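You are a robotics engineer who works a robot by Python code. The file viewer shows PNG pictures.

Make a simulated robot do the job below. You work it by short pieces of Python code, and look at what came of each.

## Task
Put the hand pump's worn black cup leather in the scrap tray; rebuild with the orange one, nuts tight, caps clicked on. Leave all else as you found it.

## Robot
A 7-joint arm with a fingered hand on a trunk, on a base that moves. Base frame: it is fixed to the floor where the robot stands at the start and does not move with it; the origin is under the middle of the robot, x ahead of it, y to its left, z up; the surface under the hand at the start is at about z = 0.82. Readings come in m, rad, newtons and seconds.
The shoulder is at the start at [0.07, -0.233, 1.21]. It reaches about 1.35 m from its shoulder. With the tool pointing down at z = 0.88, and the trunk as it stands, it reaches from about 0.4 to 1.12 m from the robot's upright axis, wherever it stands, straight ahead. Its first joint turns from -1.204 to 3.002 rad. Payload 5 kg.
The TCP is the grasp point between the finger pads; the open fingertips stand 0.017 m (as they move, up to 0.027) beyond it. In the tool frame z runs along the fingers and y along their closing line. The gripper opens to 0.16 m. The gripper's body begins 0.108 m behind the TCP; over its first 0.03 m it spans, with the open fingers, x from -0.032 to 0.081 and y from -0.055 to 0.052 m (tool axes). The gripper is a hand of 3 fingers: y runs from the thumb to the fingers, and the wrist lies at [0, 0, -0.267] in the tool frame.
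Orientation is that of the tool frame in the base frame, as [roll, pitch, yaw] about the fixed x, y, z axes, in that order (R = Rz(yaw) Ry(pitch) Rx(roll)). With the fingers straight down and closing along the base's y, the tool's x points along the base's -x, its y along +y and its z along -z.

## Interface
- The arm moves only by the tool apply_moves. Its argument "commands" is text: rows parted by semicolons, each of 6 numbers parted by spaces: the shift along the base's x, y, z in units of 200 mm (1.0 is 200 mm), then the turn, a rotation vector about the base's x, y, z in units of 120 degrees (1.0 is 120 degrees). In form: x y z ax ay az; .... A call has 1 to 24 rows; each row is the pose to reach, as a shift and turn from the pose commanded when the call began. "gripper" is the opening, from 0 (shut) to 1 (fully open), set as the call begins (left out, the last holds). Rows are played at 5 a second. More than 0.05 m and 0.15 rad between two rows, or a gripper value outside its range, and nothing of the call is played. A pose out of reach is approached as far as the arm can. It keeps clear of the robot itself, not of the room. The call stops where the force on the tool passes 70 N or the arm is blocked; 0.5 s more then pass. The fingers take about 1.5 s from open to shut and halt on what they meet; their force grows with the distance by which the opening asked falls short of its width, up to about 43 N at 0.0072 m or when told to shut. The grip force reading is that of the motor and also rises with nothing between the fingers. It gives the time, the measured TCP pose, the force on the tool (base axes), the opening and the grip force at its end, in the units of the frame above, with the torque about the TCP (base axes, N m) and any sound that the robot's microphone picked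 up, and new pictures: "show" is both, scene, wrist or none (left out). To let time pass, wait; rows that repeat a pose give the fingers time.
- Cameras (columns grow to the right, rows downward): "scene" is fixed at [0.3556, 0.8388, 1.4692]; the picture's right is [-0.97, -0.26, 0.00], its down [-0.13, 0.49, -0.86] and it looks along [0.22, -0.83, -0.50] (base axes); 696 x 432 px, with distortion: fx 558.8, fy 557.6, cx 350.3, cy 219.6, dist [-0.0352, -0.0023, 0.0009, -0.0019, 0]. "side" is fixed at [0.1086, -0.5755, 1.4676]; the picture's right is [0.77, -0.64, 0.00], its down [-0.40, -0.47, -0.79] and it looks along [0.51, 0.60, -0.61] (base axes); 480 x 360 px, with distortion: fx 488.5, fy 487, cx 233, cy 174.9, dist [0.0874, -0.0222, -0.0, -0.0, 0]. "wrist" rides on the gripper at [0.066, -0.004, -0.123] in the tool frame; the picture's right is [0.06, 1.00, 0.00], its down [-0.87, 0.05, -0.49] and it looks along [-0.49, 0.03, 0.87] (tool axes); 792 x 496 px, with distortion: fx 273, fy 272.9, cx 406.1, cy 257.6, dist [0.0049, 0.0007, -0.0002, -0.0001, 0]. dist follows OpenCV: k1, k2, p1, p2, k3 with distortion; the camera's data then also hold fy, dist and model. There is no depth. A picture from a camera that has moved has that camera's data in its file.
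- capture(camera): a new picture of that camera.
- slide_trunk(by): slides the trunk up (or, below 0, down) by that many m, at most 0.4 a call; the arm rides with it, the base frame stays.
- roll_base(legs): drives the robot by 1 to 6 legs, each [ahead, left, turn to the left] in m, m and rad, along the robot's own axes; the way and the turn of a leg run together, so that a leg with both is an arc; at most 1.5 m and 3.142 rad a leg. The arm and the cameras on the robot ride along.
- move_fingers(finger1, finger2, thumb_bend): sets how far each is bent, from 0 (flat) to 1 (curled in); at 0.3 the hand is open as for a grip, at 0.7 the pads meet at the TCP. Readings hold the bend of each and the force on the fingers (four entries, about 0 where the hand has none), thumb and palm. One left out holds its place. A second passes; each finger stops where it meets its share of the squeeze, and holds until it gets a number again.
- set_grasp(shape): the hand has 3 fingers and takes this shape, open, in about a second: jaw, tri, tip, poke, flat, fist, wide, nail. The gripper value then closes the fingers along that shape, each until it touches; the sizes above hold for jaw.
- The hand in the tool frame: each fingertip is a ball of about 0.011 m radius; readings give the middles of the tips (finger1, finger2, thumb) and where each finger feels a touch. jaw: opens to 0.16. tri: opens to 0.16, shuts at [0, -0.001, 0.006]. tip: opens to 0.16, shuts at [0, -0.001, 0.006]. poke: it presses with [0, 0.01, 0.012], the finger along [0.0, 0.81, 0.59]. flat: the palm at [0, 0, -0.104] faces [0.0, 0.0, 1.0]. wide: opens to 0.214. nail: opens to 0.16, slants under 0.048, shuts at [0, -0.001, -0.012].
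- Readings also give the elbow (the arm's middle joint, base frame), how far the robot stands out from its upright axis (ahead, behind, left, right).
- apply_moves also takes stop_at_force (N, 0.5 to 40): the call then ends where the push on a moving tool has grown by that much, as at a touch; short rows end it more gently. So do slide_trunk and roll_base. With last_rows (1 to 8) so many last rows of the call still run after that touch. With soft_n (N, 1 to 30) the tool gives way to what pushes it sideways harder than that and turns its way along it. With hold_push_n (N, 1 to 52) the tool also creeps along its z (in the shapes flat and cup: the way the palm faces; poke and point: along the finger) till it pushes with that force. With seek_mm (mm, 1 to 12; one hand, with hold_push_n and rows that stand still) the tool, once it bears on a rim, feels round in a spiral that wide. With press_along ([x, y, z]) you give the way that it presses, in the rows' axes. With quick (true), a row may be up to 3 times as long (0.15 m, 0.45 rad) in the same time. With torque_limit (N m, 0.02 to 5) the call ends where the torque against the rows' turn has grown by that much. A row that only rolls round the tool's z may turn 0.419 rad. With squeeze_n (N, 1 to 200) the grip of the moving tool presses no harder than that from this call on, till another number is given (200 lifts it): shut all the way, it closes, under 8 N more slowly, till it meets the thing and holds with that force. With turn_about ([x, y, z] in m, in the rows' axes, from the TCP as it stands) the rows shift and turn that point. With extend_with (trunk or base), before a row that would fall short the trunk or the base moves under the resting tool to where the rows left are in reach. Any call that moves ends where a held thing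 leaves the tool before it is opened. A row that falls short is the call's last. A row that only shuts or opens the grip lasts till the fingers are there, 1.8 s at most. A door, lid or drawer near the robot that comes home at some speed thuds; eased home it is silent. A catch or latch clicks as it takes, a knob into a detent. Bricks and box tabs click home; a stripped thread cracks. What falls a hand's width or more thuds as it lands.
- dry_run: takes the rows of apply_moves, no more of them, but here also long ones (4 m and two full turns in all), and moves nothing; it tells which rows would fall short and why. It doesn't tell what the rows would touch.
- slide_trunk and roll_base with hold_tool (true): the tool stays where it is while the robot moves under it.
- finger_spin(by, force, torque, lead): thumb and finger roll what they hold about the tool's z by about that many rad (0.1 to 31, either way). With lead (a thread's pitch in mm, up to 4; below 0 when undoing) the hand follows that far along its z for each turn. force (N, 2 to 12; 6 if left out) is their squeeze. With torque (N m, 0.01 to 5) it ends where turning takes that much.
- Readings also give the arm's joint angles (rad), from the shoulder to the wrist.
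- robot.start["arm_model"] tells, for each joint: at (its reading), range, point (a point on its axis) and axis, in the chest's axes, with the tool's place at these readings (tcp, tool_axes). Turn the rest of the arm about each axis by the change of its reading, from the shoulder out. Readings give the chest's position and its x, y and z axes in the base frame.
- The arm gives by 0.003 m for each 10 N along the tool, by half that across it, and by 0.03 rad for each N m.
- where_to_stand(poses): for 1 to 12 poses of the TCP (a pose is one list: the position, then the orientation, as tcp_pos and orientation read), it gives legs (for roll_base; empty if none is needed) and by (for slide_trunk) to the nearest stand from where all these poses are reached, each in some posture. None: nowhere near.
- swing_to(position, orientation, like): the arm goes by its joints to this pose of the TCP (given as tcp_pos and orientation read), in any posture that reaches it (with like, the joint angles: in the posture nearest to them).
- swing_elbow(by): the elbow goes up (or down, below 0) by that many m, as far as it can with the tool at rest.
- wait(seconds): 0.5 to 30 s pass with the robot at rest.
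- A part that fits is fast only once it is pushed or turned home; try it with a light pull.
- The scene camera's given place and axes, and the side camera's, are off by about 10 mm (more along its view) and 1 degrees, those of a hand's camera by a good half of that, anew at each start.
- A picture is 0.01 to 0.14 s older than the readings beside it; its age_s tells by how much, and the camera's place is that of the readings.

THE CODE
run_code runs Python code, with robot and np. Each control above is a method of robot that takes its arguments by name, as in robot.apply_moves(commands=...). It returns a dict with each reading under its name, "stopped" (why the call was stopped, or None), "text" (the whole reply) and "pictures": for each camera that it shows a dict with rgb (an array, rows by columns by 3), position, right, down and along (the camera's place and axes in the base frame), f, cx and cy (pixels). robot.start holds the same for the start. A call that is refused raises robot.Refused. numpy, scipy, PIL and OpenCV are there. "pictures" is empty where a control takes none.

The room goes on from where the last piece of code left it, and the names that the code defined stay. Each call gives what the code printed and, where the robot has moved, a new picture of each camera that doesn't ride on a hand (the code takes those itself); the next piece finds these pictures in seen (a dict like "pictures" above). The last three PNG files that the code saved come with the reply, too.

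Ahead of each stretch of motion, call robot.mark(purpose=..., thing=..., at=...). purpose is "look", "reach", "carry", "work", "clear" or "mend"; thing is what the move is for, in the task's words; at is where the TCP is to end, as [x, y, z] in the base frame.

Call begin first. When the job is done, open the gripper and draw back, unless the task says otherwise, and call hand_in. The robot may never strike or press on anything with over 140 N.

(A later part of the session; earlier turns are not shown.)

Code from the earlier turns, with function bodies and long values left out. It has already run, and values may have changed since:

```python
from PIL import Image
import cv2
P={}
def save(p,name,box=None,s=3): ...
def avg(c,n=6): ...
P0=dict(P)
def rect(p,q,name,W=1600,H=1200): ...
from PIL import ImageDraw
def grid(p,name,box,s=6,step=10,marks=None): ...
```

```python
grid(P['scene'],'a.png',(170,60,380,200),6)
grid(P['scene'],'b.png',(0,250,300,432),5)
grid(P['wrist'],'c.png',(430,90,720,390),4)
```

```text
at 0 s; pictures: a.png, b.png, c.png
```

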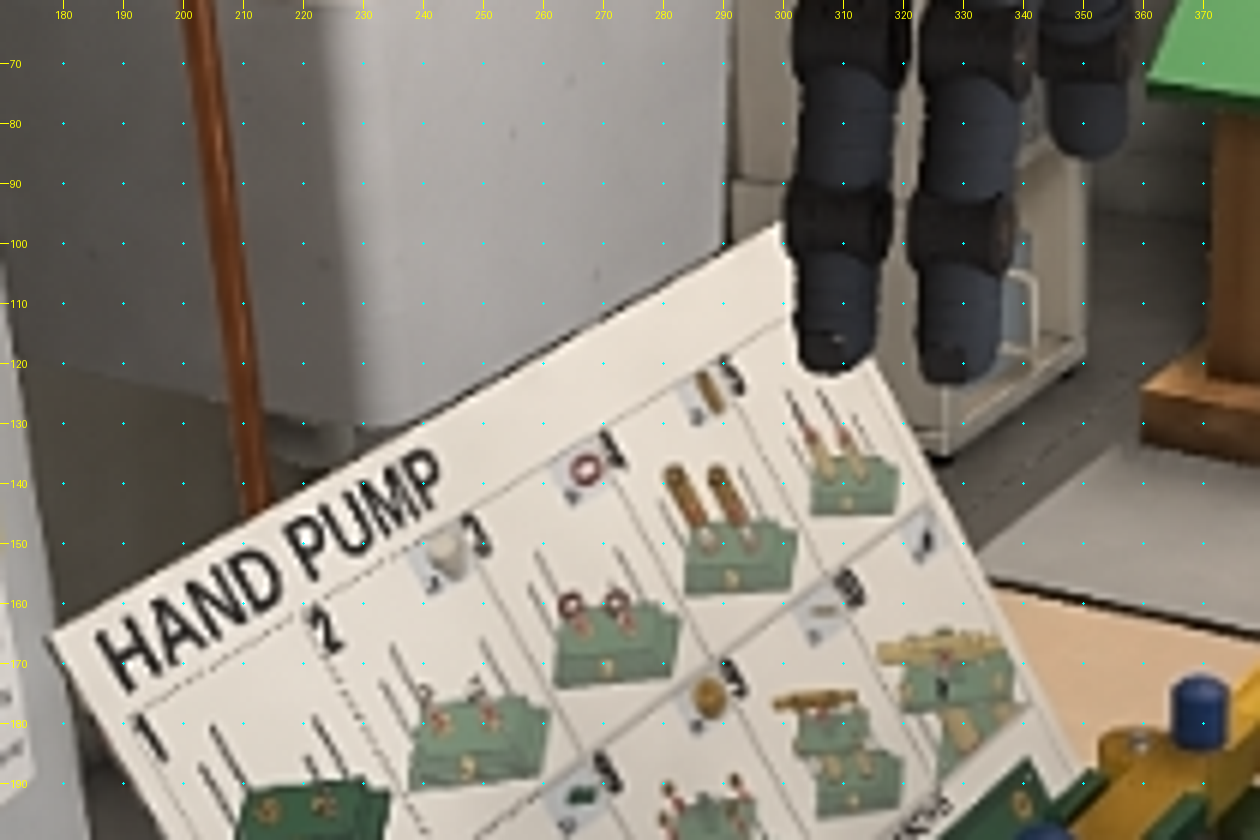

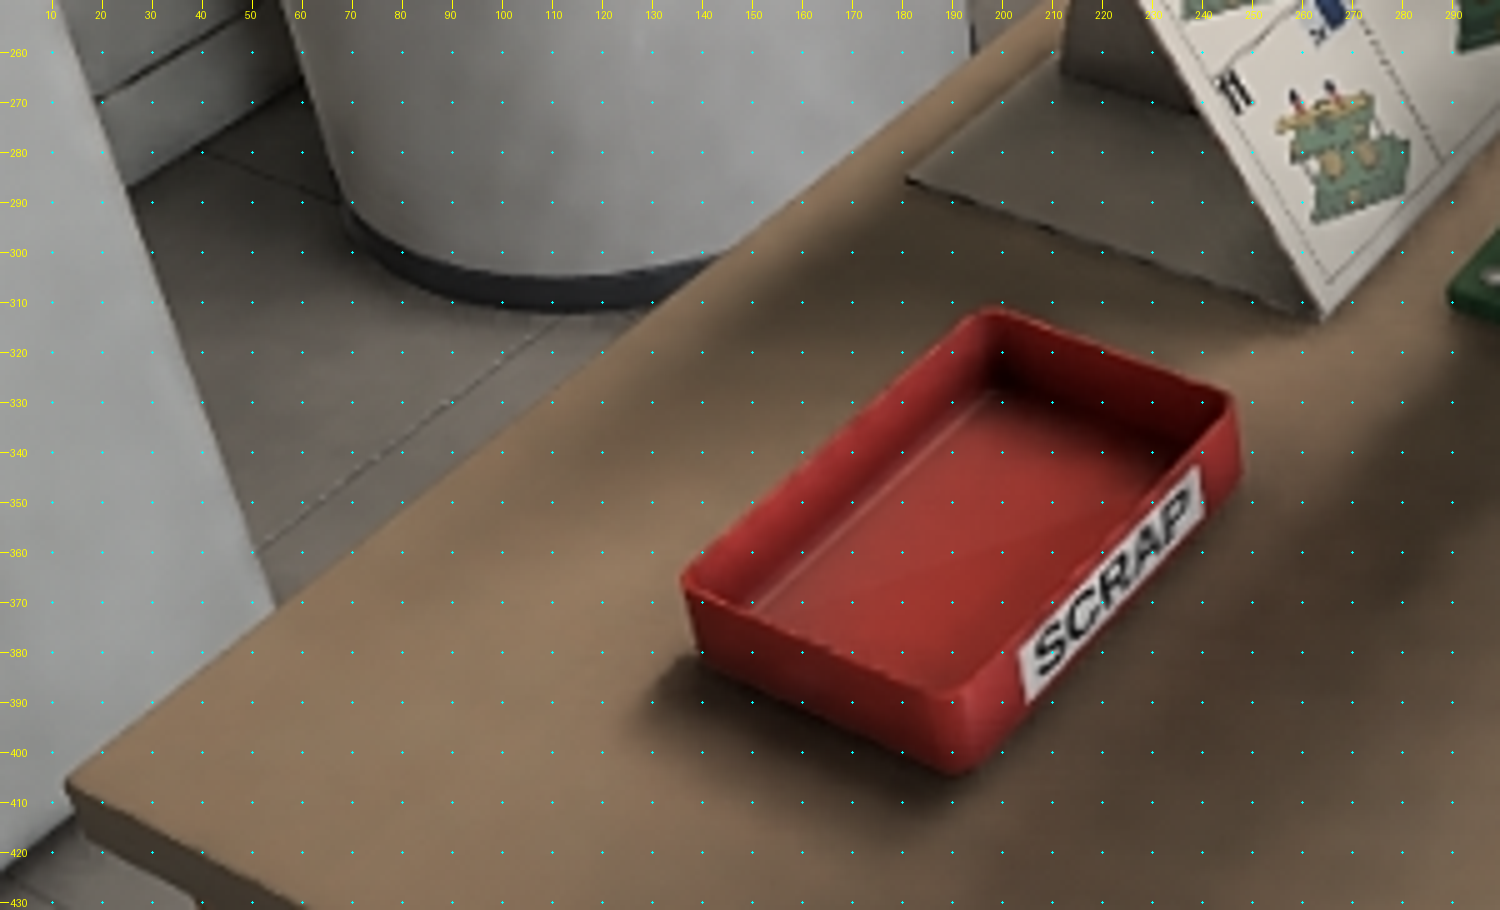

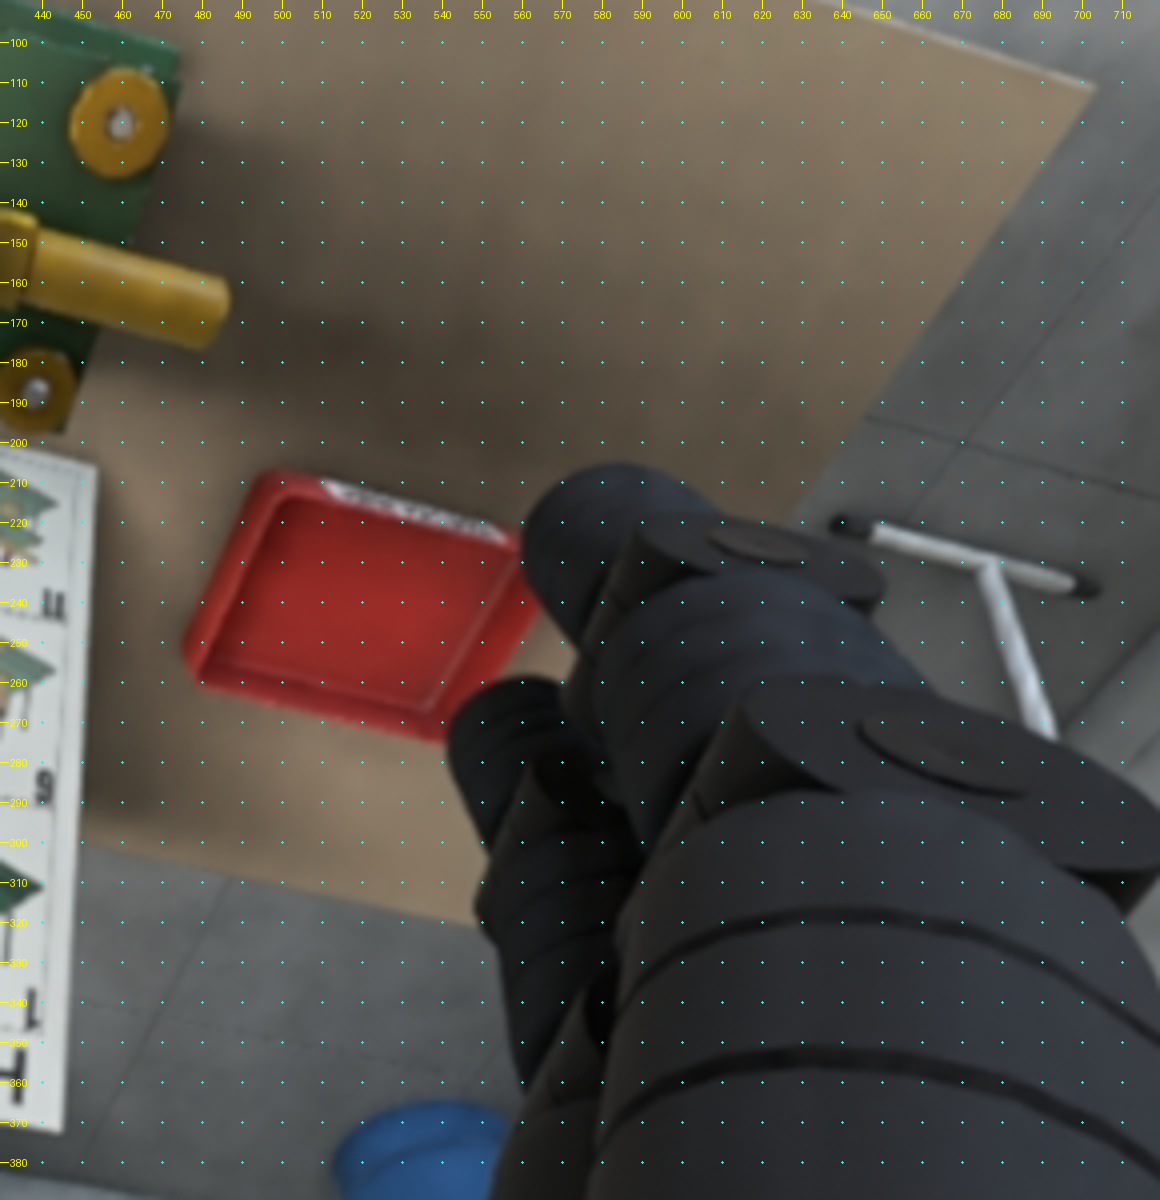

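```python
from scipy.spatial.transform import Rotation as Rot
from scipy.optimize import least_squares
np.set_printoptions(precision=4,suppress=True,linewidth=160)
def camof(p,d=np.zeros(6)):
    R=np.array([p['right'],p['down'],p['along']]).T
    U,_,Vt=np.linalg.svd(R);R=U@Vt
    return np.array(p['position'])+R@d[:3], R@Rot.from_rotvec(d[3:]).as_matrix()
def Kof(p): return np.array([[p['f'],0,p['cx']],[0,p['fy'],p['cy']],[0,0,1.]])
def proj(p,X,d=np.zeros(6)):
    c,R=camof(p,d); X=np.atleast_2d(X); q=(X-c)@R
    x=q[:,0]/q[:,2];y=q[:,1]/q[:,2];r2=x*x+y*y;k1,k2,p1,p2,k3=p['dist']
    f=1+k1*r2+k2*r2*r2
    xd=x*f+2*p1*x*y+p2*(r2+2*x*x); yd=y*f+p1*(r2+2*y*y)+2*p2*x*y
    return np.stack([p['f']*xd+p['cx'],p['fy']*yd+p['cy']],1)
def ray(p,uv,d=np.zeros(6)):
    c,R=camof(p,d); n=cv2.undistortPoints(np.array(uv,float).reshape(-1,1,2),Kof(p),np.array(p['dist'])).reshape(-1,2)
    v=np.c_[n,np.ones(len(n))]@R.T; return c,v/np.linalg.norm(v,axis=1)[:,None]
def onz(p,uv,z,d=np.zeros(6)):
    c,v=ray(p,uv,d); o=c+v*((z-c[2])/v[:,2])[:,None]; return o[0] if len(o)==1 else o
def tri(obs):
    A=np.zeros((3,3));b=np.zeros(3)
    for p,uv,d in obs:
        c,v=ray(p,uv,d);v=v[0];M=np.eye(3)-np.outer(v,v);A+=M;b+=M@c
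    return np.linalg.solve(A,b)
def pose(r): return np.array(r['tcp_pos']),Rot.from_euler('xyz',r['orientation']).as_matrix()
O={'NL':{'scene':(353.9,240.1),'side':(176.2,121.6),'wrist':(459.7,120.5)},
'FL':{'scene':(311.6,229.2),'side':(213.8,111.9),'wrist':(438.7,187.5)},
'NR':{'scene':(396.9,190.8),'side':(225.1,177.6),'wrist':(284,68.3)},
'FR':{'scene':(359.5,183.2),'side':(266.5,164.5),'wrist':(282,147)},
'capL':{'scene':(343.8,199.2),'side':(204.5,105.6),'wrist':(415.7,152.8)},
'capR':{'scene':(369.5,173.8),'side':(233.9,135.2),'wrist':(308.7,124)},
'scNL':{'scene':(353.8,322.6),'side':(167.1,176.2),'wrist':(466.2,106.9)},
'scNR':{'scene':(405.6,249.5),'side':(224.8,254.9),'wrist':(303.2,57.2)},
'shTL':{'scene':(177.8,165.3),'side':(289.3,29.5),'wrist':(445.3,372.3)},
'shBL':{'scene':(264,313.3),'wrist':(453.6,206)},
'shBR':{'side':(343.3,274.3),'wrist':(226,149)},
'cup':{'scene':(390.6,227),'side':(277.6,269.8)},
'plNL':{'scene':(357.2,254.5),'side':(166,125.5),'wrist':(474.5,109.5)},
'plNR':{'scene':(406,196.3),'side':(222.5,193.3),'wrist':(274.3,49.3)},
'bNR':{'scene':(413,249.8),'side':(221.5,262.8),'wrist':(296.3,46.5)},
'bNL':{'scene':(357.5,329),'side':(160,177.3),'wrist':(474.3,102)},
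}
t0,R0=pose(robot.start)
tips0=t0+np.array(robot.start['fingertips'])@R0.T
print(proj(P['scene'],tips0),proj(P['wrist'],tips0))
for k,o in O.items():
    X=tri([(P[c],uv,np.zeros(6)) for c,uv in o.items()]); print(k,X,[ (proj(P[c],X)[0]-uv).round(1) for c,uv in o.items()])
```

```text
[[333.5758 114.7114]
 [313.5832 112.8457]
 [356.1648  77.3626]] [[576.5089 230.8817]
 [557.8034 277.4124]
 [228.3237 236.4931]]
NL [0.5368 0.0959 0.9821] [array([5.9, 1.2]), array([ 1.4, -0.7]), array([1.2, 6.7])]
FL [0.6151 0.0812 0.9805] [array([4.9, 1.9]), array([ 1.4, -0.8]), array([1.2, 4.7])]
NR [ 0.5002 -0.0964  0.983 ] [array([6.2, 0.1]), array([ 2.7, -1.3]), array([5.4, 8.8])]
FR [ 0.5781 -0.1117  0.9807] [array([5.5, 0.5]), array([ 3. , -1.2]), array([4.9, 5.5])]
capL [0.5679 0.0461 1.027 ] [array([5.3, 1.3]), array([ 1.6, -0.7]), array([1.9, 6.3])]
capR [ 0.5475 -0.0626  1.0274] [array([5.8, 0.6]), array([ 2.7, -1.1]), array([5. , 7.2])]
scNL [0.5247 0.1292 0.838 ] [array([7.4, 1.3]), array([ 1.4, -0.8]), array([0.7, 6.7])]
scNR [ 0.4776 -0.1204  0.8382] [array([7. , 0.1]), array([ 2.2, -1.4]), array([3.7, 8.7])]
shTL [0.8385 0.1067 1.0827] [array([2. , 2.3]), array([ 1.6, -1.9]), array([0.9, 0.1])]
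shBL [0.6916 0.135  0.8266] [array([4.5, 1.5]), array([0.3, 4.4])]
shBR [ 0.6041 -0.2753  0.8296] [array([ 0.8, -0.3]), array([ 0.4, -0.7])]
cup [ 0.5324 -0.1986  0.8328] [array([3. , 2.2]), array([ 3.6, -3.2])]
plNL [0.5254 0.1146 0.9685] [array([6.5, 1. ]), array([ 1.6, -0.4]), array([1.5, 7.4])]
plNR [ 0.4836 -0.1097  0.9673] [array([ 6.4, -0.2]), array([ 2.6, -1.2]), array([5.9, 9.8])]
bNR [ 0.4641 -0.1291  0.8349] [array([ 6.7, -0.2]), array([ 2.7, -1.3]), array([4.3, 8.1])]
bNL [0.5156 0.1407 0.8343] [array([7.2, 1.9]), array([ 2. , -1.4]), array([0.2, 5.6])]
at 0 s; pictures: none, as the robot has not moved
```

```python
cams=['scene','side','wrist']
keys=list(O)
X0=np.array([tri([(P[c],uv,np.zeros(6)) for c,uv in O[k].items()]) for k in keys])
sil={0:[(560.3,228),(584,205),(566.3,212)],1:[(541,277),(560,258.5),(546,264)],2:[(245,231),(222.5,210),(239,216)]}
def res(x):
    D={c:x[6*i:6*i+6] for i,c in enumerate(cams)};X=x[18:].reshape(-1,3);r=[]
    for k,Xk in zip(keys,X):
        for c,uv in O[k].items(): r+=list((proj(P[c],Xk,D[c])[0]-uv)/0.5)
    r+=list((proj(P['scene'],tips0,D['scene'])-np.array([(329,116.7),(308.6,115.2),(351,80.2)])).ravel()/0.7)
    for i,pts in sil.items():
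        c,v=ray(P['wrist'],pts,D['wrist']); w=tips0[i]-c
        r+=list((np.linalg.norm(np.cross(v,w),axis=1)-0.011)/0.0008)
    for c,s in zip(cams,[1,1,.6]):
        r+=list(D[c][:3]/(np.array([.006,.006,.009])*s))+list(D[c][3:]/(0.012*s))
    kk=dict(zip(keys,X))
    zs=[kk[k][2] for k in ['NL','FL','NR','FR']]; r+=list((zs-np.mean(zs))/0.0005)
    r+=[(kk['scNL'][2]-kk['scNR'][2])/.0005]
    return np.array(r)
s=least_squares(res,np.r_[np.zeros(18),X0.ravel()],loss='soft_l1')
D={c:s.x[6*i:6*i+6] for i,c in enumerate(cams)};XX=dict(zip(keys,s.x[18:].reshape(-1,3)))
print(D,s.cost)
for k in keys: print(k,XX[k],[ (proj(P[c],XX[k],D[c])[0]-uv).round(1) for c,uv in O[k].items()])
print(res(s.x)[-38:].round(1))
for a,b in [('NL','NR'),('FL','FR'),('NL','FL'),('NR','FR'),('capL','capR')]:
    d=XX[a]-XX[b];print(a,b,np.linalg.norm(d),np.degrees(np.arctan2(d[1],d[0])))
```

```text
{'scene': array([ 0.0028, -0.002 , -0.012 , -0.0007,  0.0075, -0.0063]), 'side': array([ 0.0014, -0.0014, -0.0066,  0.0008,  0.0056, -0.0107]), 'wrist': array([ 0.0002, -0.0003,  0.0066, -0.0136, -0.0013, -0.0017])} 16.706234912947487
NL [0.5373 0.0924 0.9835] [array([-0.1, -0.1]), array([0.1, 0.3]), array([ 0.1, -0. ])]
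FL [0.615  0.0779 0.9834] [array([ 0. , -0.1]), array([-0.4, -0. ]), array([-0.1,  0.1])]
NR [ 0.5009 -0.0985  0.9836] [array([-0.1,  0.5]), array([0.2, 0. ]), array([-0. , -0.1])]
FR [ 0.5786 -0.1134  0.9833] [array([-0.1, -0. ]), array([ 0.2, -0.4]), array([-0. , -0.2])]
capL [0.5677 0.0432 1.0298] [array([0.1, 0.1]), array([-0.2, -0.1]), array([-0.1,  0.1])]
capR [ 0.5476 -0.0643  1.0298] [array([0.2, 0.4]), array([ 0.3, -0.3]), array([-0., -0.])]
scNL [0.526  0.1259 0.8374] [array([ 0.4, -0.4]), array([-0.2,  0.2]), array([0.2, 0.7])]
scNR [ 0.4787 -0.1233  0.8375] [array([0.3, 0.1]), array([-0.6,  0.1]), array([-0.2,  0.7])]
shTL [0.8368 0.1038 1.0866] [array([-0.3, -0.1]), array([-0.1, -0.3]), array([-0.2, -0.4])]
shBL [0.6911 0.1324 0.8263] [array([-0.2, -0.1]), array([-0. , -0.2])]
shBR [ 0.6157 -0.2767  0.825 ] [array([-0.1,  0.1]), array([-0.1,  0.1])]
cup [ 0.5276 -0.2061  0.8369] [array([-0.1, -0.1]), array([-0.1,  0.1])]
plNL [0.5259 0.1107 0.9691] [array([ 0.5, -0.3]), array([0.4, 0.8]), array([0.5, 0.2])]
plNR [ 0.4842 -0.1118  0.9681] [array([0.1, 0.1]), array([-0. , -0.1]), array([-0.1,  0. ])]
bNR [ 0.4654 -0.1321  0.8343] [array([-0.2, -0.2]), array([-0. ,  0.1]), array([ 0.1, -0.1])]
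bNL [0.5172 0.1374 0.8335] [array([-0. ,  0.2]), array([ 0.5, -0.4]), array([-0.1, -0.3])]
[-1.1  0.6 -0.  -0.1  0.1 -0.4 -0.3 -0.3  0.4  0.8 -1.8 -0.1 -0.   0.1  1.1  0.5 -0.3 -1.3 -0.1  0.6 -0.5  0.2 -0.2 -0.7  0.1  0.5 -0.9  0.1 -0.1  1.2 -1.9
 -0.2 -0.2  0.1 -0.2  0.4 -0.3 -0.2]
NL NR 0.19425624325645668 79.22355074609227
FL FR 0.1947531523231735 79.23196133824554
NL FL 0.07902531582567902 169.4418263398165
NR FR 0.07905412377329878 169.08156296988892
capL capR 0.10942295308755137 79.43395484836576
at 0 s; pictures: none, as the robot has not moved
```

```python
C=np.mean([XX[k] for k in ['NL','FL','NR','FR']],0);C[2]=0
psi=np.radians(79.25-90)
RP=Rot.from_euler('z',psi).as_matrix()
def W(a,b=None,z=None):
    if b is None: return np.array(a)@RP.T+C
    return RP@np.array([a,b,z])+C
def L(X): return (np.array(X)-C)@RP
print(C)
for k in keys: print(k,L(XX[k]))
def T(**o): return L(tri([(P0[c],uv,D[c]) for c,uv in o.items()]))
def Z(c,uv,z): return L(onz(P0[c],uv,z,D[c]))
def onplane(p,uv,d,ax,val):
    c,v=ray(p,uv,d);c=L(c);v=v@RP;o=c+v*((val-c[ax])/v[:,ax])[:,None];return o[0] if len(o)==1 else o
print('lever end L',T(scene=(321,236.3),wrist=(484,167)))
print('lever end R',T(side=(258.8,173.8),wrist=(233.5,100)))
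print('lever box near-left top',T(scene=(342.5,216.5),wrist=(438.5,145),side=(193,109.5)))
print('lever box near-right top',T(side=(236,153),wrist=(289.7,104),scene=(379,179)))
print('lever box far-right top',T(side=(247,150),wrist=(289.5,128.5)))
print('cheek near top NL',T(scene=(363,199.5),wrist=(386,117.5),side=(204.7,125.3)))
print('cheek near top NR',T(scene=(370,192),wrist=(354.5,112),side=(213,133.5)))
print('pin head end',T(scene=(375,205),side=(201.5,138.5),wrist=(373.5,100)))
print('pin tip',Z('wrist',(362.5,162.3),1.0))
print('pin head',Z('wrist',[(365,97),(380.5,102),(362.5,115),(378.5,118)],1.0))
print('nut NR',Z('wrist',[(272,66),(298.5,72),(283,53),(288,84)],0.98))
print('cap',Z('wrist',[(406,153),(424,153),(415,142),(414,163)],1.025))
print('cup',Z('side',[(265.5,270),(290,270),(277.6,260.5),(277.6,279)],0.837))
print('cup in',Z('side',[(268.3,270),(287.5,270),(273.5,272.5),(281.5,272.5)],0.837))
print('table edge',Z('wrist',[(703,111),(375,0),(28,0),(100,226),(548,321)],0.825))
print('tray',Z('scene',[(135.5,366),(198,310.5),(247,328.5),(192,389)],0.855))
print('block',Z('scene',[(390,177),(400,178.5),(405.5,174)],0.825))
print('barrel',Z('scene',[(329.8,275),(357,275)],0.865), Z('side',[(220,205),(246.5,205)],0.865))
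print('block top corner NR',T(scene=(404,241),side=(221.5,237.5)),'NL',T(scene=(357,303),side=(169,169.5)))
```

```text
[ 0.5579 -0.0104  0.    ]
NL [-0.0395  0.0971  0.9835]
FL [0.0396 0.0974 0.9834]
NR [-0.0396 -0.0971  0.9836]
FR [ 0.0395 -0.0974  0.9833]
capL [-0.0004  0.0545  1.0298]
capR [-0.0001 -0.0549  1.0298]
scNL [-0.0568  0.1279  0.8374]
scNR [-0.0568 -0.1257  0.8375]
shTL [0.2527 0.1643 1.0866]
shBL [0.1042 0.1651 0.8263]
shBR [ 0.1065 -0.2508  0.825 ]
cup [ 0.0067 -0.1979  0.8369]
plNL [-0.0541  0.113   0.9691]
plNR [-0.0535 -0.1134  0.9681]
bNR [-0.0682 -0.1369  0.8343]
bNL [-0.0676  0.1376  0.8335]
lever end L [-0.0008  0.1376  1.0025]
lever end R [-0.0006 -0.1377  1.0053]
lever box near-left top [-0.0112  0.0789  1.0117]
lever box near-right top [-0.0101 -0.0795  1.0116]
lever box far-right top [ 0.0115 -0.0794  1.0108]
cheek near top NL [-0.0208  0.0166  1.0153]
cheek near top NR [-0.0194 -0.0149  1.0156]
pin head end [-0.0348  0.0001  1.0008]
pin tip [ 0.0293 -0.0003  1.    ]
pin head [[-0.0357 -0.0089  1.    ]
 [-0.0353  0.0076  1.    ]
 [-0.0187 -0.0086  1.    ]
 [-0.0202  0.0086  1.    ]]
nut NR [[-0.0383 -0.1107  0.98  ]
 [-0.04   -0.0836  0.98  ]
 [-0.0524 -0.0998  0.98  ]
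 [-0.0262 -0.0939  0.98  ]]
cap [[ 0.0029  0.0451  1.025 ]
 [-0.0018  0.0635  1.025 ]
 [-0.0098  0.0514  1.025 ]
 [ 0.0106  0.0559  1.025 ]]
cup [[-0.0113 -0.1885  0.837 ]
 [ 0.0252 -0.2082  0.837 ]
 [ 0.0185 -0.1804  0.837 ]
 [-0.004  -0.2145  0.837 ]]
cup in [[-0.0072 -0.1908  0.837 ]
 [ 0.0214 -0.2062  0.837 ]
 [-0.0024 -0.1996  0.837 ]
 [ 0.0094 -0.206   0.837 ]]
table edge [[-0.1463  0.5023  0.825 ]
 [-0.1473 -0.0378  0.825 ]
 [-0.026  -0.4956  0.825 ]
 [ 0.321  -0.5029  0.825 ]
 [ 0.3269  0.4895  0.825 ]]
tray [[0.1905 0.3843 0.855 ]
 [0.1891 0.2371 0.855 ]
 [0.0871 0.2384 0.855 ]
 [0.0839 0.3828 0.855 ]]
block [[ 0.1112 -0.4564  0.825 ]
 [ 0.084  -0.4599  0.825 ]
 [ 0.0806 -0.4924  0.825 ]]
barrel [[ 0.0268  0.057   0.865 ]
 [-0.0185  0.0348  0.865 ]] [[-0.0159 -0.0332  0.865 ]
 [ 0.0279 -0.0568  0.865 ]]
block top corner NR [-0.0554 -0.1118  0.8669] NL [-0.0555  0.1122  0.8669]
at 0 s; pictures: none, as the robot has not moved
```

```python
LAST=[robot.start]
def cur(): return pose(LAST[0])
Rdown=np.diag([-1.,1,-1])
def ori(yaw=0,tilt=0):
    # yaw (deg) from pump frame; tilt (deg) about tool y
    return RP@Rot.from_euler('z',yaw,degrees=True).as_matrix()@Rdown@Rot.from_euler('y',tilt,degrees=True).as_matrix()
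def rowstr(poses,p0=None,R0=None):
    if p0 is None: p0,R0=cur()
    out=[]
    for p,R in poses:
        d=(np.array(p)-p0)/0.2; rv=Rot.from_matrix(R@R0.T).as_rotvec()/np.radians(120)
        out.append(' '.join('%.5f'%v for v in np.r_[d,rv]))
    return '; '.join(out)
def show(r,full=False):
    p,R=pose(r); e=Rot.from_matrix(RP.T@R@Rdown).as_euler('xyz',degrees=True)
    print('t',r['t'],'L',L(p),'rpy',e.round(2),'F',(np.array(r['force'])@RP).round(1),'Tq',(np.array(r['ft_torque'])@RP).round(2),'open',r['opening'],'ff',r['finger_force'],'stop',r['stopped'])
    std=('t:','tcp_pos','orientation','force:','ft_torque','opening','finger_force','shape','bend','joint angles','elbow','trunk travel','robot x','stands out','chest')
    for l in r['text'].split('\n'):
        if full or not l.startswith(std): print('   ',l)
for tgt in [(W(0,.055,1.015),ori()),(W(-.04,.097,.98),ori()),(W(-.04,-.097,.98),ori()),(W(-.08,.25,.84),ori()),(W(-.08,-.3,.84),ori()),(W(0,0,.98),ori(90)),(W(0,0,.98),ori(-90)),(W(-.03,-.32,.84),ori(-90)),(W(-.03,.3,.84),ori(-90)),(W(.14,.31,.86),ori(0,-30)),(W(.0,-.2,.84),ori(0,30)),(W(.0,-.2,.84),ori(0,-30))]:
    r=robot.dry_run(commands=rowstr([tgt])); print(L(tgt[0]),r['text'])
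```

```text
[0.    0.055 1.015] every row is in reach
fingertips at the last pose, as now bent (base frame): [[0.568, 0.137, 1.009], [0.598, 0.131, 1.009], [0.549, -0.045, 1.012]]
[-0.04   0.097  0.98 ] every row is in reach
fingertips at the last pose, as now bent (base frame): [[0.537, 0.185, 0.974], [0.566, 0.18, 0.974], [0.518, 0.004, 0.977]]
[-0.04  -0.097  0.98 ] every row is in reach
fingertips at the last pose, as now bent (base frame): [[0.501, -0.005, 0.974], [0.53, -0.011, 0.974], [0.482, -0.187, 0.977]]
[-0.08  0.25  0.84] every row is in reach
fingertips at the last pose, as now bent (base frame): [[0.526, 0.343, 0.834], [0.556, 0.338, 0.834], [0.507, 0.161, 0.837]]
[-0.08 -0.3   0.84] would fall short: row 1 (row 1: joint 3, 4 at its end (1 is at the shoulder); short by 0.153 m and 0.087 rad; the last pose is in reach with the trunk moved by 0.1 m; with extend_with the robot looks for a place from which the rows are in reach)
fingertips at the last pose, as now bent (base frame): [[0.424, -0.197, 0.834], [0.453, -0.203, 0.834], [0.405, -0.379, 0.837]]
[0.   0.   0.98] every row is in reach
fingertips at the last pose, as now bent (base frame): [[0.465, -0.007, 0.974], [0.471, 0.023, 0.974], [0.647, -0.026, 0.977]]
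[0.   0.   0.98] would fall short: row 1 (row 1: joint 5, 7 at its end (1 is at the shoulder); short by 0.067 m and 0.489 rad; another posture of the arm reaches the last pose; with extend_with the robot looks for a place from which the rows are in reach)
fingertips at the last pose, as now bent (base frame): [[0.647, -0.011, 0.974], [0.642, -0.04, 0.974], [0.466, 0.008, 0.977]]
[-0.03 -0.32  0.84] would fall short: row 1 (row 1: joint 4, 7 at its end (1 is at the shoulder); short by 0.053 m and 0.192 rad; the last pose is in reach with the trunk moved by 0.15 m; with extend_with the robot looks for a place from which the rows are in reach)
fingertips at the last pose, as now bent (base frame): [[0.558, -0.319, 0.834], [0.553, -0.349, 0.834], [0.377, -0.3, 0.837]]
[-0.03  0.3   0.84] would fall short: row 1 (row 1: joint 5, 7 at its end (1 is at the shoulder); short by 0.141 m and 0.559 rad; another posture of the arm reaches the last pose; with extend_with the robot looks for a place from which the rows are in reach)
fingertips at the last pose, as now bent (base frame): [[0.674, 0.29, 0.834], [0.668, 0.26, 0.834], [0.492, 0.309, 0.837]]
[0.14 0.31 0.86] every row is in reach
fingertips at the last pose, as now bent (base frame): [[0.759, 0.36, 0.848], [0.785, 0.355, 0.863], [0.737, 0.179, 0.857]]
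[ 0.   -0.2   0.84] every row is in reach
fingertips at the last pose, as now bent (base frame): [[0.519, -0.114, 0.843], [0.545, -0.118, 0.828], [0.499, -0.295, 0.837]]
[ 0.   -0.2   0.84] would fall short: row 1 (row 1: joint 4 at its end (1 is at the shoulder); short by 0.17 m and 0.227 rad; the last pose is in reach with the trunk moved by 0.15 m; with extend_with the robot looks for a place from which the rows are in reach)
fingertips at the last pose, as now bent (base frame): [[0.526, -0.115, 0.828], [0.552, -0.12, 0.843], [0.504, -0.296, 0.837]]
at 0 s; pictures: scene, side
```

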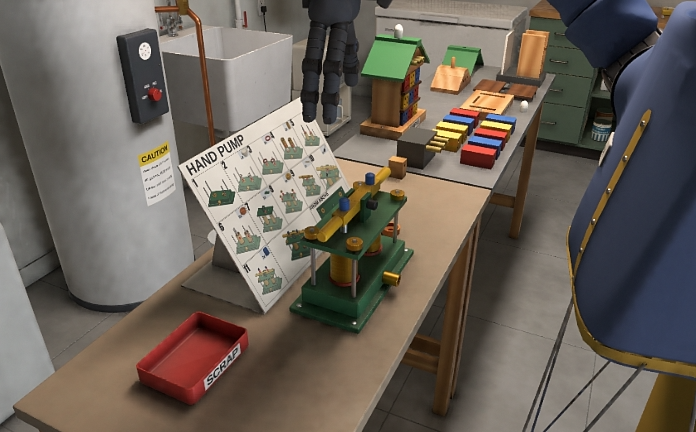

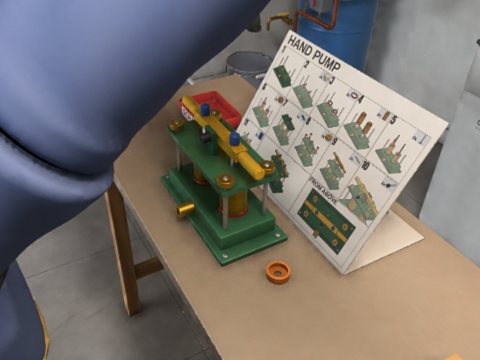

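```python
AM=robot.start['arm_model'];q0=np.array(AM['at']);rng=np.array(AM['range'])
chest0=np.array(robot.start['chest position']);chR=np.array(robot.start['chest axes']).T
def fk(q,dz=0):
    p=np.array(AM['tcp']);R=np.array(AM['tool_axes']).T;el=np.array(AM['point'][3])
    for i in range(6,-1,-1):
        ax=np.array(AM['axis'][i]);ax=ax/np.linalg.norm(ax);Ri=Rot.from_rotvec(ax*(q[i]-q0[i])).as_matrix();o=np.array(AM['point'][i])
        p=o+Ri@(p-o);R=Ri@R
        if i<3: el=o+Ri@(el-o)
    return chest0+chR@p+[0,0,dz],chR@R,chest0+chR@el+[0,0,dz]
print(fk(q0))
def ik(p,R,dz=0,qi=None):
    qi=q0 if qi is None else qi
    def f(q):
        pp,RR,_=fk(q,dz); m=np.minimum(q-rng[:,0],rng[:,1]-q)
        return np.r_[(pp-p)*100,Rot.from_matrix(RR@R.T).as_rotvec()*30,0.02*(q-qi),0.5*np.maximum(0,0.35-m)]
    s=least_squares(f,qi,bounds=(rng[:,0],rng[:,1]));q=s.x
    m=np.minimum(q-rng[:,0],rng[:,1]-q)
    return q,np.linalg.norm(s.fun[:3])/100,m.min(),m.argmin()+1,fk(q,dz)[2]
for dz in [0,0.1,0.2,0.3]:
    print('dz',dz)
    for tgt in [(W(0,.055,1.08),ori()),(W(-.04,-.097,.98),ori()),(W(-.08,.25,.84),ori()),(W(-.07,-.22,.84),ori()),(W(-.02,-.3,.84),ori()),(W(0,-.2,.84),ori()),(W(0,0,.98),ori(90)),(W(0,0,.98),ori(-90)),(W(-.03,-.32,.84),ori(90)),(W(-.03,.3,.84),ori(90)),(W(.0,-.2,.84),ori(0,-30))]:
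        q,e,m,j,el=ik(*tgt,dz); print('  ',L(tgt[0]),q.round(2),round(e,4),round(m,2),j,el.round(2))
```

```text
(array([0.5787, 0.0378, 1.213 ]), array([[-1.    , -0.0002,  0.0032],
       [-0.0002,  1.    , -0.0014],
       [-0.0032, -0.0014, -1.    ]]), array([ 0.4699, -0.3874,  1.5745]))
dz 0
   [0.    0.055 1.08 ] [ 2.31  0.31 -1.91  2.11 -1.12  0.55  1.99] 0.0 0.35 5 [ 0.48 -0.37  1.57]
   [-0.04  -0.097  0.98 ] [ 2.23  0.55 -2.    2.42 -1.12  0.32  2.  ] 0.0 0.1 4 [ 0.47 -0.5   1.5 ]
   [-0.08  0.25  0.84] [ 1.89 -0.11 -1.9   1.89 -1.13  0.19  2.18] 0.0 0.29 2 [ 0.6  -0.14  1.37]
   [-0.07 -0.22  0.84] [ 2.28  0.56 -2.57  2.51 -0.78 -0.02  1.82] 0.0092 0.0 4 [ 0.46 -0.51  1.5 ]
   [-0.02 -0.3   0.84] [ 2.09  0.98 -2.27  2.46 -1.2  -0.01  1.57] 0.0 0.05 4 [ 0.37 -0.68  1.36]
   [ 0.   -0.2   0.84] [ 2.04  0.74 -2.2   2.39 -1.12  0.02  1.74] 0.0 0.12 4 [ 0.47 -0.59  1.38]
   [0.   0.   0.98] [ 2.17  0.39 -1.96  2.22 -1.12  0.35  0.42] 0.0 0.29 4 [ 0.52 -0.41  1.5 ]
   [0.   0.   0.98] [ 1.87  0.5  -1.67  2.01 -1.47  0.42  3.  ] 0.0606 0.0 5 [ 0.56 -0.47  1.36]
   [-0.03 -0.32  0.84] [ 2.11  1.04 -2.28  2.49 -1.22 -0.02 -0.03] 0.0 0.03 4 [ 0.35 -0.7   1.35]
   [-0.03  0.3   0.84] [ 1.87 -0.16 -1.92  1.71 -1.14  0.24  0.48] 0.0 0.24 2 [ 0.6  -0.11  1.36]
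   [ 0.   -0.2   0.84] [ 2.19  0.31 -2.57  2.51 -0.9  -0.53  2.1 ] 0.0405 0.0 4 [ 0.53 -0.38  1.5 ]
dz 0.1
   [0.    0.055 1.08 ] [ 2.14  0.29 -1.93  2.14 -1.12  0.36  2.02] 0.0 0.35 5 [ 0.54 -0.36  1.6 ]
   [-0.04  -0.097  0.98 ] [ 2.04  0.52 -2.05  2.41 -1.12  0.1   2.  ] 0.0 0.1 4 [ 0.53 -0.48  1.52]
   [-0.08  0.25  0.84] [ 1.72 -0.13 -1.96  1.83 -1.14  0.04  2.13] 0.0 0.27 2 [ 0.62 -0.13  1.38]
   [-0.07 -0.22  0.84] [ 1.8   0.75 -2.22  2.47 -1.12 -0.26  1.79] 0.0 0.05 4 [ 0.49 -0.59  1.39]
   [-0.02 -0.3   0.84] [ 1.83  0.98 -2.24  2.39 -1.15 -0.21  1.5 ] 0.0 0.13 4 [ 0.4  -0.68  1.38]
   [ 0.   -0.2   0.84] [ 1.8   0.74 -2.18  2.32 -1.12 -0.17  1.68] 0.0 0.19 4 [ 0.5  -0.59  1.39]
   [0.   0.   0.98] [ 2.    0.36 -2.    2.22 -1.12  0.16  0.42] 0.0 0.3 4 [ 0.57 -0.4   1.52]
   [0.   0.   0.98] [ 1.61  0.55 -1.59  2.04 -1.47  0.18  3.  ] 0.0566 0.0 7 [ 0.57 -0.49  1.33]
   [-0.03 -0.32  0.84] [ 1.84  1.03 -2.24  2.41 -1.17 -0.23 -0.1 ] 0.0 0.11 4 [ 0.38 -0.7   1.37]
   [-0.03  0.3   0.84] [ 1.71 -0.17 -1.96  1.65 -1.15  0.1   0.43] 0.0 0.23 2 [ 0.61 -0.1   1.37]
   [ 0.   -0.2   0.84] [ 1.9   0.3  -2.57  2.51 -1.07 -0.87  2.25] 0.0059 0.0 4 [ 0.59 -0.38  1.46]
dz 0.2
   [0.    0.055 1.08 ] [ 1.98  0.27 -1.98  2.14 -1.12  0.18  2.02] 0.0 0.35 5 [ 0.58 -0.35  1.62]
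   [-0.04  -0.097  0.98 ] [ 1.84  0.5  -2.1   2.36 -1.12 -0.1   1.95] 0.0 0.16 4 [ 0.56 -0.47  1.53]
   [-0.08  0.25  0.84] [ 1.54 -0.13 -2.01  1.73 -1.14 -0.09  2.04] 0.0 0.27 2 [ 0.62 -0.12  1.38]
   [-0.07 -0.22  0.84] [ 1.54  0.77 -2.16  2.34 -1.12 -0.43  1.67] 0.0 0.17 4 [ 0.49 -0.6   1.38]
   [-0.02 -0.3   0.84] [ 1.54  0.98 -2.12  2.27 -1.12 -0.37  1.39] 0.0 0.24 4 [ 0.41 -0.68  1.38]
   [ 0.   -0.2   0.84] [ 1.56  0.75 -2.11  2.21 -1.12 -0.33  1.57] 0.0 0.31 4 [ 0.5  -0.59  1.38]
   [0.   0.   0.98] [ 1.82  0.35 -2.05  2.17 -1.12 -0.01  0.38] 0.0 0.34 4 [ 0.6  -0.39  1.53]
   [0.   0.   0.98] [ 1.37  0.56 -1.52  2.04 -1.47 -0.07  3.  ] 0.0475 0.0 5 [ 0.56 -0.5   1.31]
   [-0.03 -0.32  0.84] [ 1.54  1.03 -2.13  2.29 -1.12 -0.38 -0.21] 0.0 0.22 4 [ 0.39 -0.7   1.38]
   [-0.03  0.3   0.84] [ 1.53 -0.18 -1.99  1.55 -1.15 -0.03  0.35] 0.0 0.22 2 [ 0.62 -0.1   1.37]
   [ 0.   -0.2   0.84] [ 1.55  0.5  -2.37  2.38 -1.28 -1.04  2.13] 0.0 0.14 4 [ 0.58 -0.48  1.37]
dz 0.3
   [0.    0.055 1.08 ] [ 1.81  0.25 -2.02  2.09 -1.12  0.02  1.98] 0.0 0.35 5 [ 0.61 -0.34  1.63]
   [-0.04  -0.097  0.98 ] [ 1.64  0.5  -2.12  2.26 -1.12 -0.27  1.87] 0.0 0.26 4 [ 0.58 -0.47  1.53]
   [-0.08  0.25  0.84] [ 1.36 -0.13 -2.03  1.6  -1.14 -0.22  1.91] 0.0 0.28 2 [ 0.61 -0.13  1.38]
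   [-0.07 -0.22  0.84] [ 1.29  0.79 -2.07  2.19 -1.08 -0.55  1.5 ] 0.0 0.33 4 [ 0.47 -0.61  1.38]
   [-0.02 -0.3   0.84] [ 1.43  0.91 -2.22  2.13 -0.93 -0.45  1.28] 0.0 0.35 3 [ 0.43 -0.66  1.43]
   [ 0.   -0.2   0.84] [ 1.45  0.69 -2.22  2.07 -0.95 -0.41  1.47] 0.0 0.35 3 [ 0.52 -0.57  1.43]
   [0.   0.   0.98] [ 1.73  0.29 -2.19  2.09 -0.99 -0.13  0.33] 0.0 0.38 3 [ 0.61 -0.36  1.57]
   [0.   0.   0.98] [ 1.17  0.55 -1.48  1.99 -1.47 -0.29  3.  ] 0.0351 0.0 7 [ 0.53 -0.49  1.32]
   [-0.03 -0.32  0.84] [ 1.42  0.96 -2.22  2.15 -0.93 -0.47 -0.33] 0.0 0.35 3 [ 0.41 -0.68  1.43]
   [-0.03  0.3   0.84] [ 1.35 -0.18 -2.    1.41 -1.16 -0.16  0.22] 0.0 0.22 2 [ 0.6  -0.1   1.37]
   [ 0.   -0.2   0.84] [ 1.28  0.65 -2.22  2.21 -1.04 -1.18  1.67] 0.0 0.31 4 [ 0.51 -0.55  1.36]
at 0 s; pictures: none, as the robot has not moved
```

```python
def do(r,full=False):
    LAST[0]=r; show(r,full); return r
robot.mark(purpose='reach',thing='left blue cap',at=list(W(0,.055,1.027)))
r=do(robot.slide_trunk(by=0.22,hold_tool=True),True)
r=do(robot.set_grasp(shape='tip'),True)
def wr(n=3): return avg('wrist',n)
w=wr(); save(w,'a.png',None,1.5)
```

```text
t 3.8 L [0.0161 0.0481 1.2101] rpy [ 0.09  0.17 10.72] F [-0.6  0.8  0.1] Tq [-0.01  0.04  0.01] open 0.1599 ff 0.0 stop None
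    t: 3.8
    tcp_pos: [0.5827, 0.0338, 1.2101]
    orientation: [3.14, -0.003, 3.141]
    force: [-0.4, 0.9, 0.1]
    ft_torque: [0.0, 0.04, 0.01]
    opening: 0.1599
    finger_force: 0.0
    shape: jaw
    bend: [0.3, 0.3, 0.3]
    finger forces: [0.1, 0.0, 0.0, 0.0, 0.0, 0.0]
    fingertips: [[0.0141, 0.0901, 0.0069], [-0.0152, 0.0901, 0.0068], [0.0, -0.0922, 0.005]]
    joint angles: [2.059, 0.333, -1.808, 2.119, -1.267, 0.353, 1.784]
    elbow: [0.5544, -0.3815, 1.6738]
    trunk travel left (down, up): [-0.82, 0.12]
    robot x, y, heading: [-0.0027, 0.0017, -0.003]
    stands out: [0.649, 0.28, 0.28, 0.468]
    chest position: [0.0065, -0.0043, 1.4274]
    chest axes: [[1.0, 0.0, -0.0044], [0.0, 1.0, 0.0024], [0.0044, -0.0024, 1.0]]
t 4.7 L [0.0162 0.0481 1.2105] rpy [ 0.09  0.17 10.72] F [-0.2  0.1  0.1] Tq [ 0.01 -0.04  0.  ] open 0.1599 ff 0.0 stop None
    t: 4.7
    tcp_pos: [0.5828, 0.0338, 1.2105]
    orientation: [3.14, -0.003, 3.141]
    force: [-0.2, 0.1, 0.1]
    ft_torque: [0.0, -0.04, 0.0]
    opening: 0.1599
    finger_force: 0.0
    shape: tip
    bend: [0.3, 0.3, 0.3]
    finger forces: [0.0, 0.0, 0.0, 0.0, 0.0, 0.1]
    fingertips: [[0.0141, 0.0901, 0.0069], [-0.0152, 0.0901, 0.0068], [0.0, -0.0922, 0.005]]
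    joint angles: [2.059, 0.333, -1.808, 2.119, -1.267, 0.353, 1.784]
    elbow: [0.5503, -0.3789, 1.6755]
    trunk travel left (down, up): [-0.82, 0.12]
    robot x, y, heading: [-0.0027, 0.0017, -0.003]
    stands out: [0.649, 0.28, 0.28, 0.468]
    chest position: [0.0065, -0.0043, 1.4274]
    chest axes: [[1.0, 0.0, -0.0044], [0.0, 1.0, 0.0024], [0.0044, -0.0024, 1.0]]
at 5 s; pictures: scene, side, a.png
```

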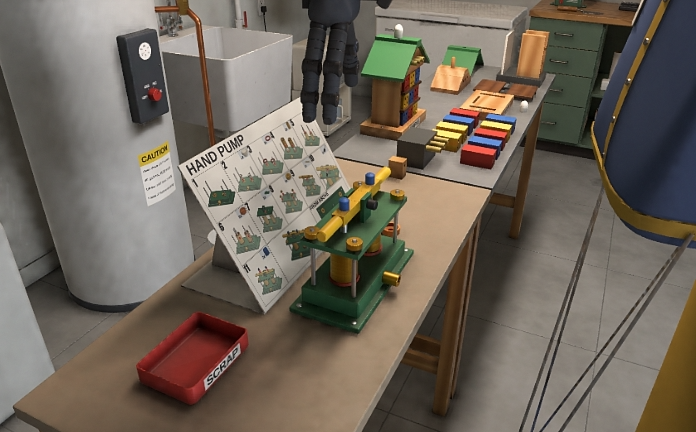

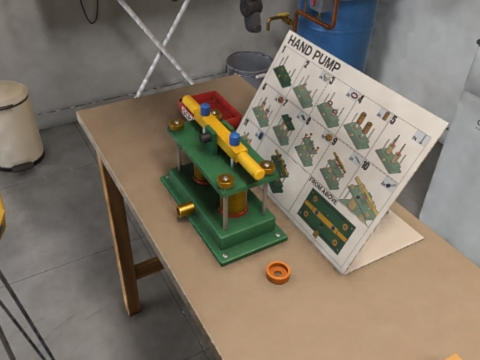

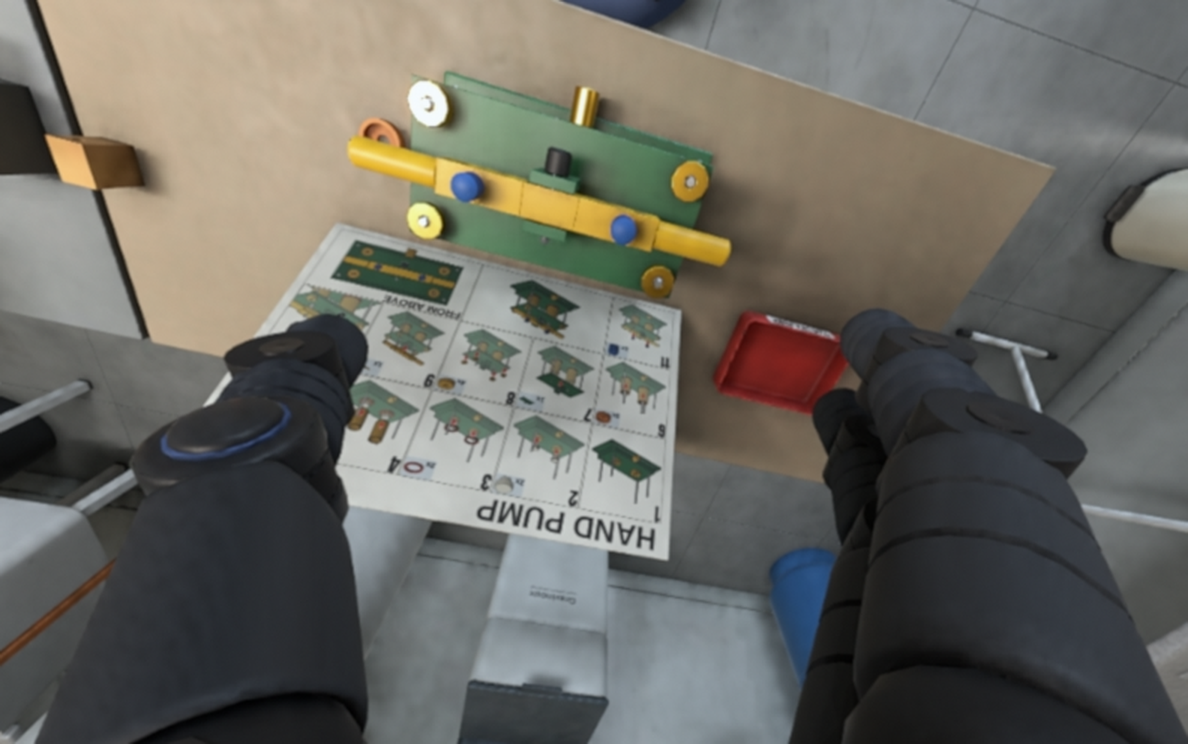

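```python
from scipy.spatial.transform import Slerp
from scipy.ndimage import gaussian_filter1d
def plan(wps,step=0.04,astep=0.13,blend=0.012,minrows=2,ease=True):
    p0,R0=cur();ps=[p0];Rs=[R0]
    for p,R in wps: ps.append(np.array(p,float));Rs.append(Rs[-1] if R is None else R)
    ps=np.array(ps);rs=Rot.from_matrix(np.array(Rs))
    seg=[max(np.linalg.norm(ps[i+1]-ps[i])/step,(rs[i+1]*rs[i].inv()).magnitude()/astep,1e-3) for i in range(len(ps)-1)]
    s=np.r_[0,np.cumsum(seg)];S=s[-1];sl=Slerp(s,rs)
    u=np.linspace(0,S,600);pp=np.stack([np.interp(u,s,ps[:,k]) for k in range(3)],1)
    if len(ps)>2 and blend>0:
        sg=blend/step/(S/599);n=min(int(4*sg)+1,598)
        ext=np.r_[2*pp[0]-pp[n:0:-1],pp,2*pp[-1]-pp[-2:-n-2:-1]];pp=gaussian_filter1d(ext,sg,axis=0,mode='nearest')[n:n+600]
        pp[-1]=ps[-1]
    n=max(minrows,int(np.ceil(S+(1.5 if ease else 0))))
    v=np.ones(n)
    if ease and n>=4: v[0]=.55;v[-1]=.3;v[-2]=.7
    elif ease and n>=2: v[-1]=.55
    t=np.clip(np.cumsum(v)/v.sum()*S,0,S)
    return [(np.array([np.interp(x,u,pp[:,k]) for k in range(3)]),sl([x]).as_matrix()[0]) for x in t]
def go(wps,g=None,step=0.04,astep=0.13,blend=0.012,minrows=2,ease=True,hold=0,full=False,**kw):
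    rows=plan(wps,step,astep,blend,minrows,ease);rows+= [rows[-1]]*hold
    if g is not None: kw['gripper']=float(np.clip(g/0.16,0,1))
    while rows:
        ch,rows=rows[:24],rows[24:]
        r=do(robot.apply_moves(commands=rowstr(ch),**kw),full); kw.pop('gripper',None)
        if r['stopped']: break
    return r
def rel(d,g=None,n=2,**kw):
    # straight shift in pump axes, n equal rows
    d=RP@np.array(d,float)
    cmd='; '.join('%.5f %.5f %.5f 0 0 0'%tuple(d*(i+1)/n/0.2) for i in range(n))
    if g is not None: kw['gripper']=float(np.clip(g/0.16,0,1))
    return do(robot.apply_moves(commands=cmd,**kw))
r=go([(W(0,.0547,1.065),ori())],g=0.036,full=True)
w1=wr(); save(w1,'a.png',None,2)
```

```text
t 7.0 L [-0.0002  0.0562  1.0669] rpy [-0.09 -0.11  0.12] F [0.7 0.1 0.4] Tq [-0.04 -0.01 -0.01] open 0.0386 ff 15.2 stop None
    t: 7.0
    tcp_pos: [0.5682, 0.0448, 1.0669]
    orientation: [-3.14, 0.002, 2.956]
    force: [0.7, 0.0, 0.4]
    ft_torque: [-0.04, 0.0, -0.01]
    opening: 0.0386
    finger_force: 15.2
    shape: tip
    bend: [0.63, 0.63, 0.59]
    finger forces: [0.0, 0.1, 0.0, 0.1, 0.1, 0.1]
    fingertips: [[0.015, 0.0254, 0.0053], [-0.0146, 0.025, 0.005], [0.0002, -0.031, 0.0043]]
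    joint angles: [1.906, 0.258, -1.96, 2.133, -1.154, 0.115, 2.021]
    elbow: [0.596, -0.3401, 1.5964]
    joints allow a turn about the tool's z of: [1.047, -5.061]
    trunk travel left (down, up): [-0.82, 0.12]
    robot x, y, heading: [-0.0027, 0.0017, -0.003]
    stands out: [0.684, 0.28, 0.28, 0.437]
    chest position: [0.0063, -0.0033, 1.4299]
    chest axes: [[1.0, 0.0, -0.0045], [0.0, 1.0, 0.0021], [0.0045, -0.0021, 1.0]]
at 7 s; pictures: scene, side, a.png
```

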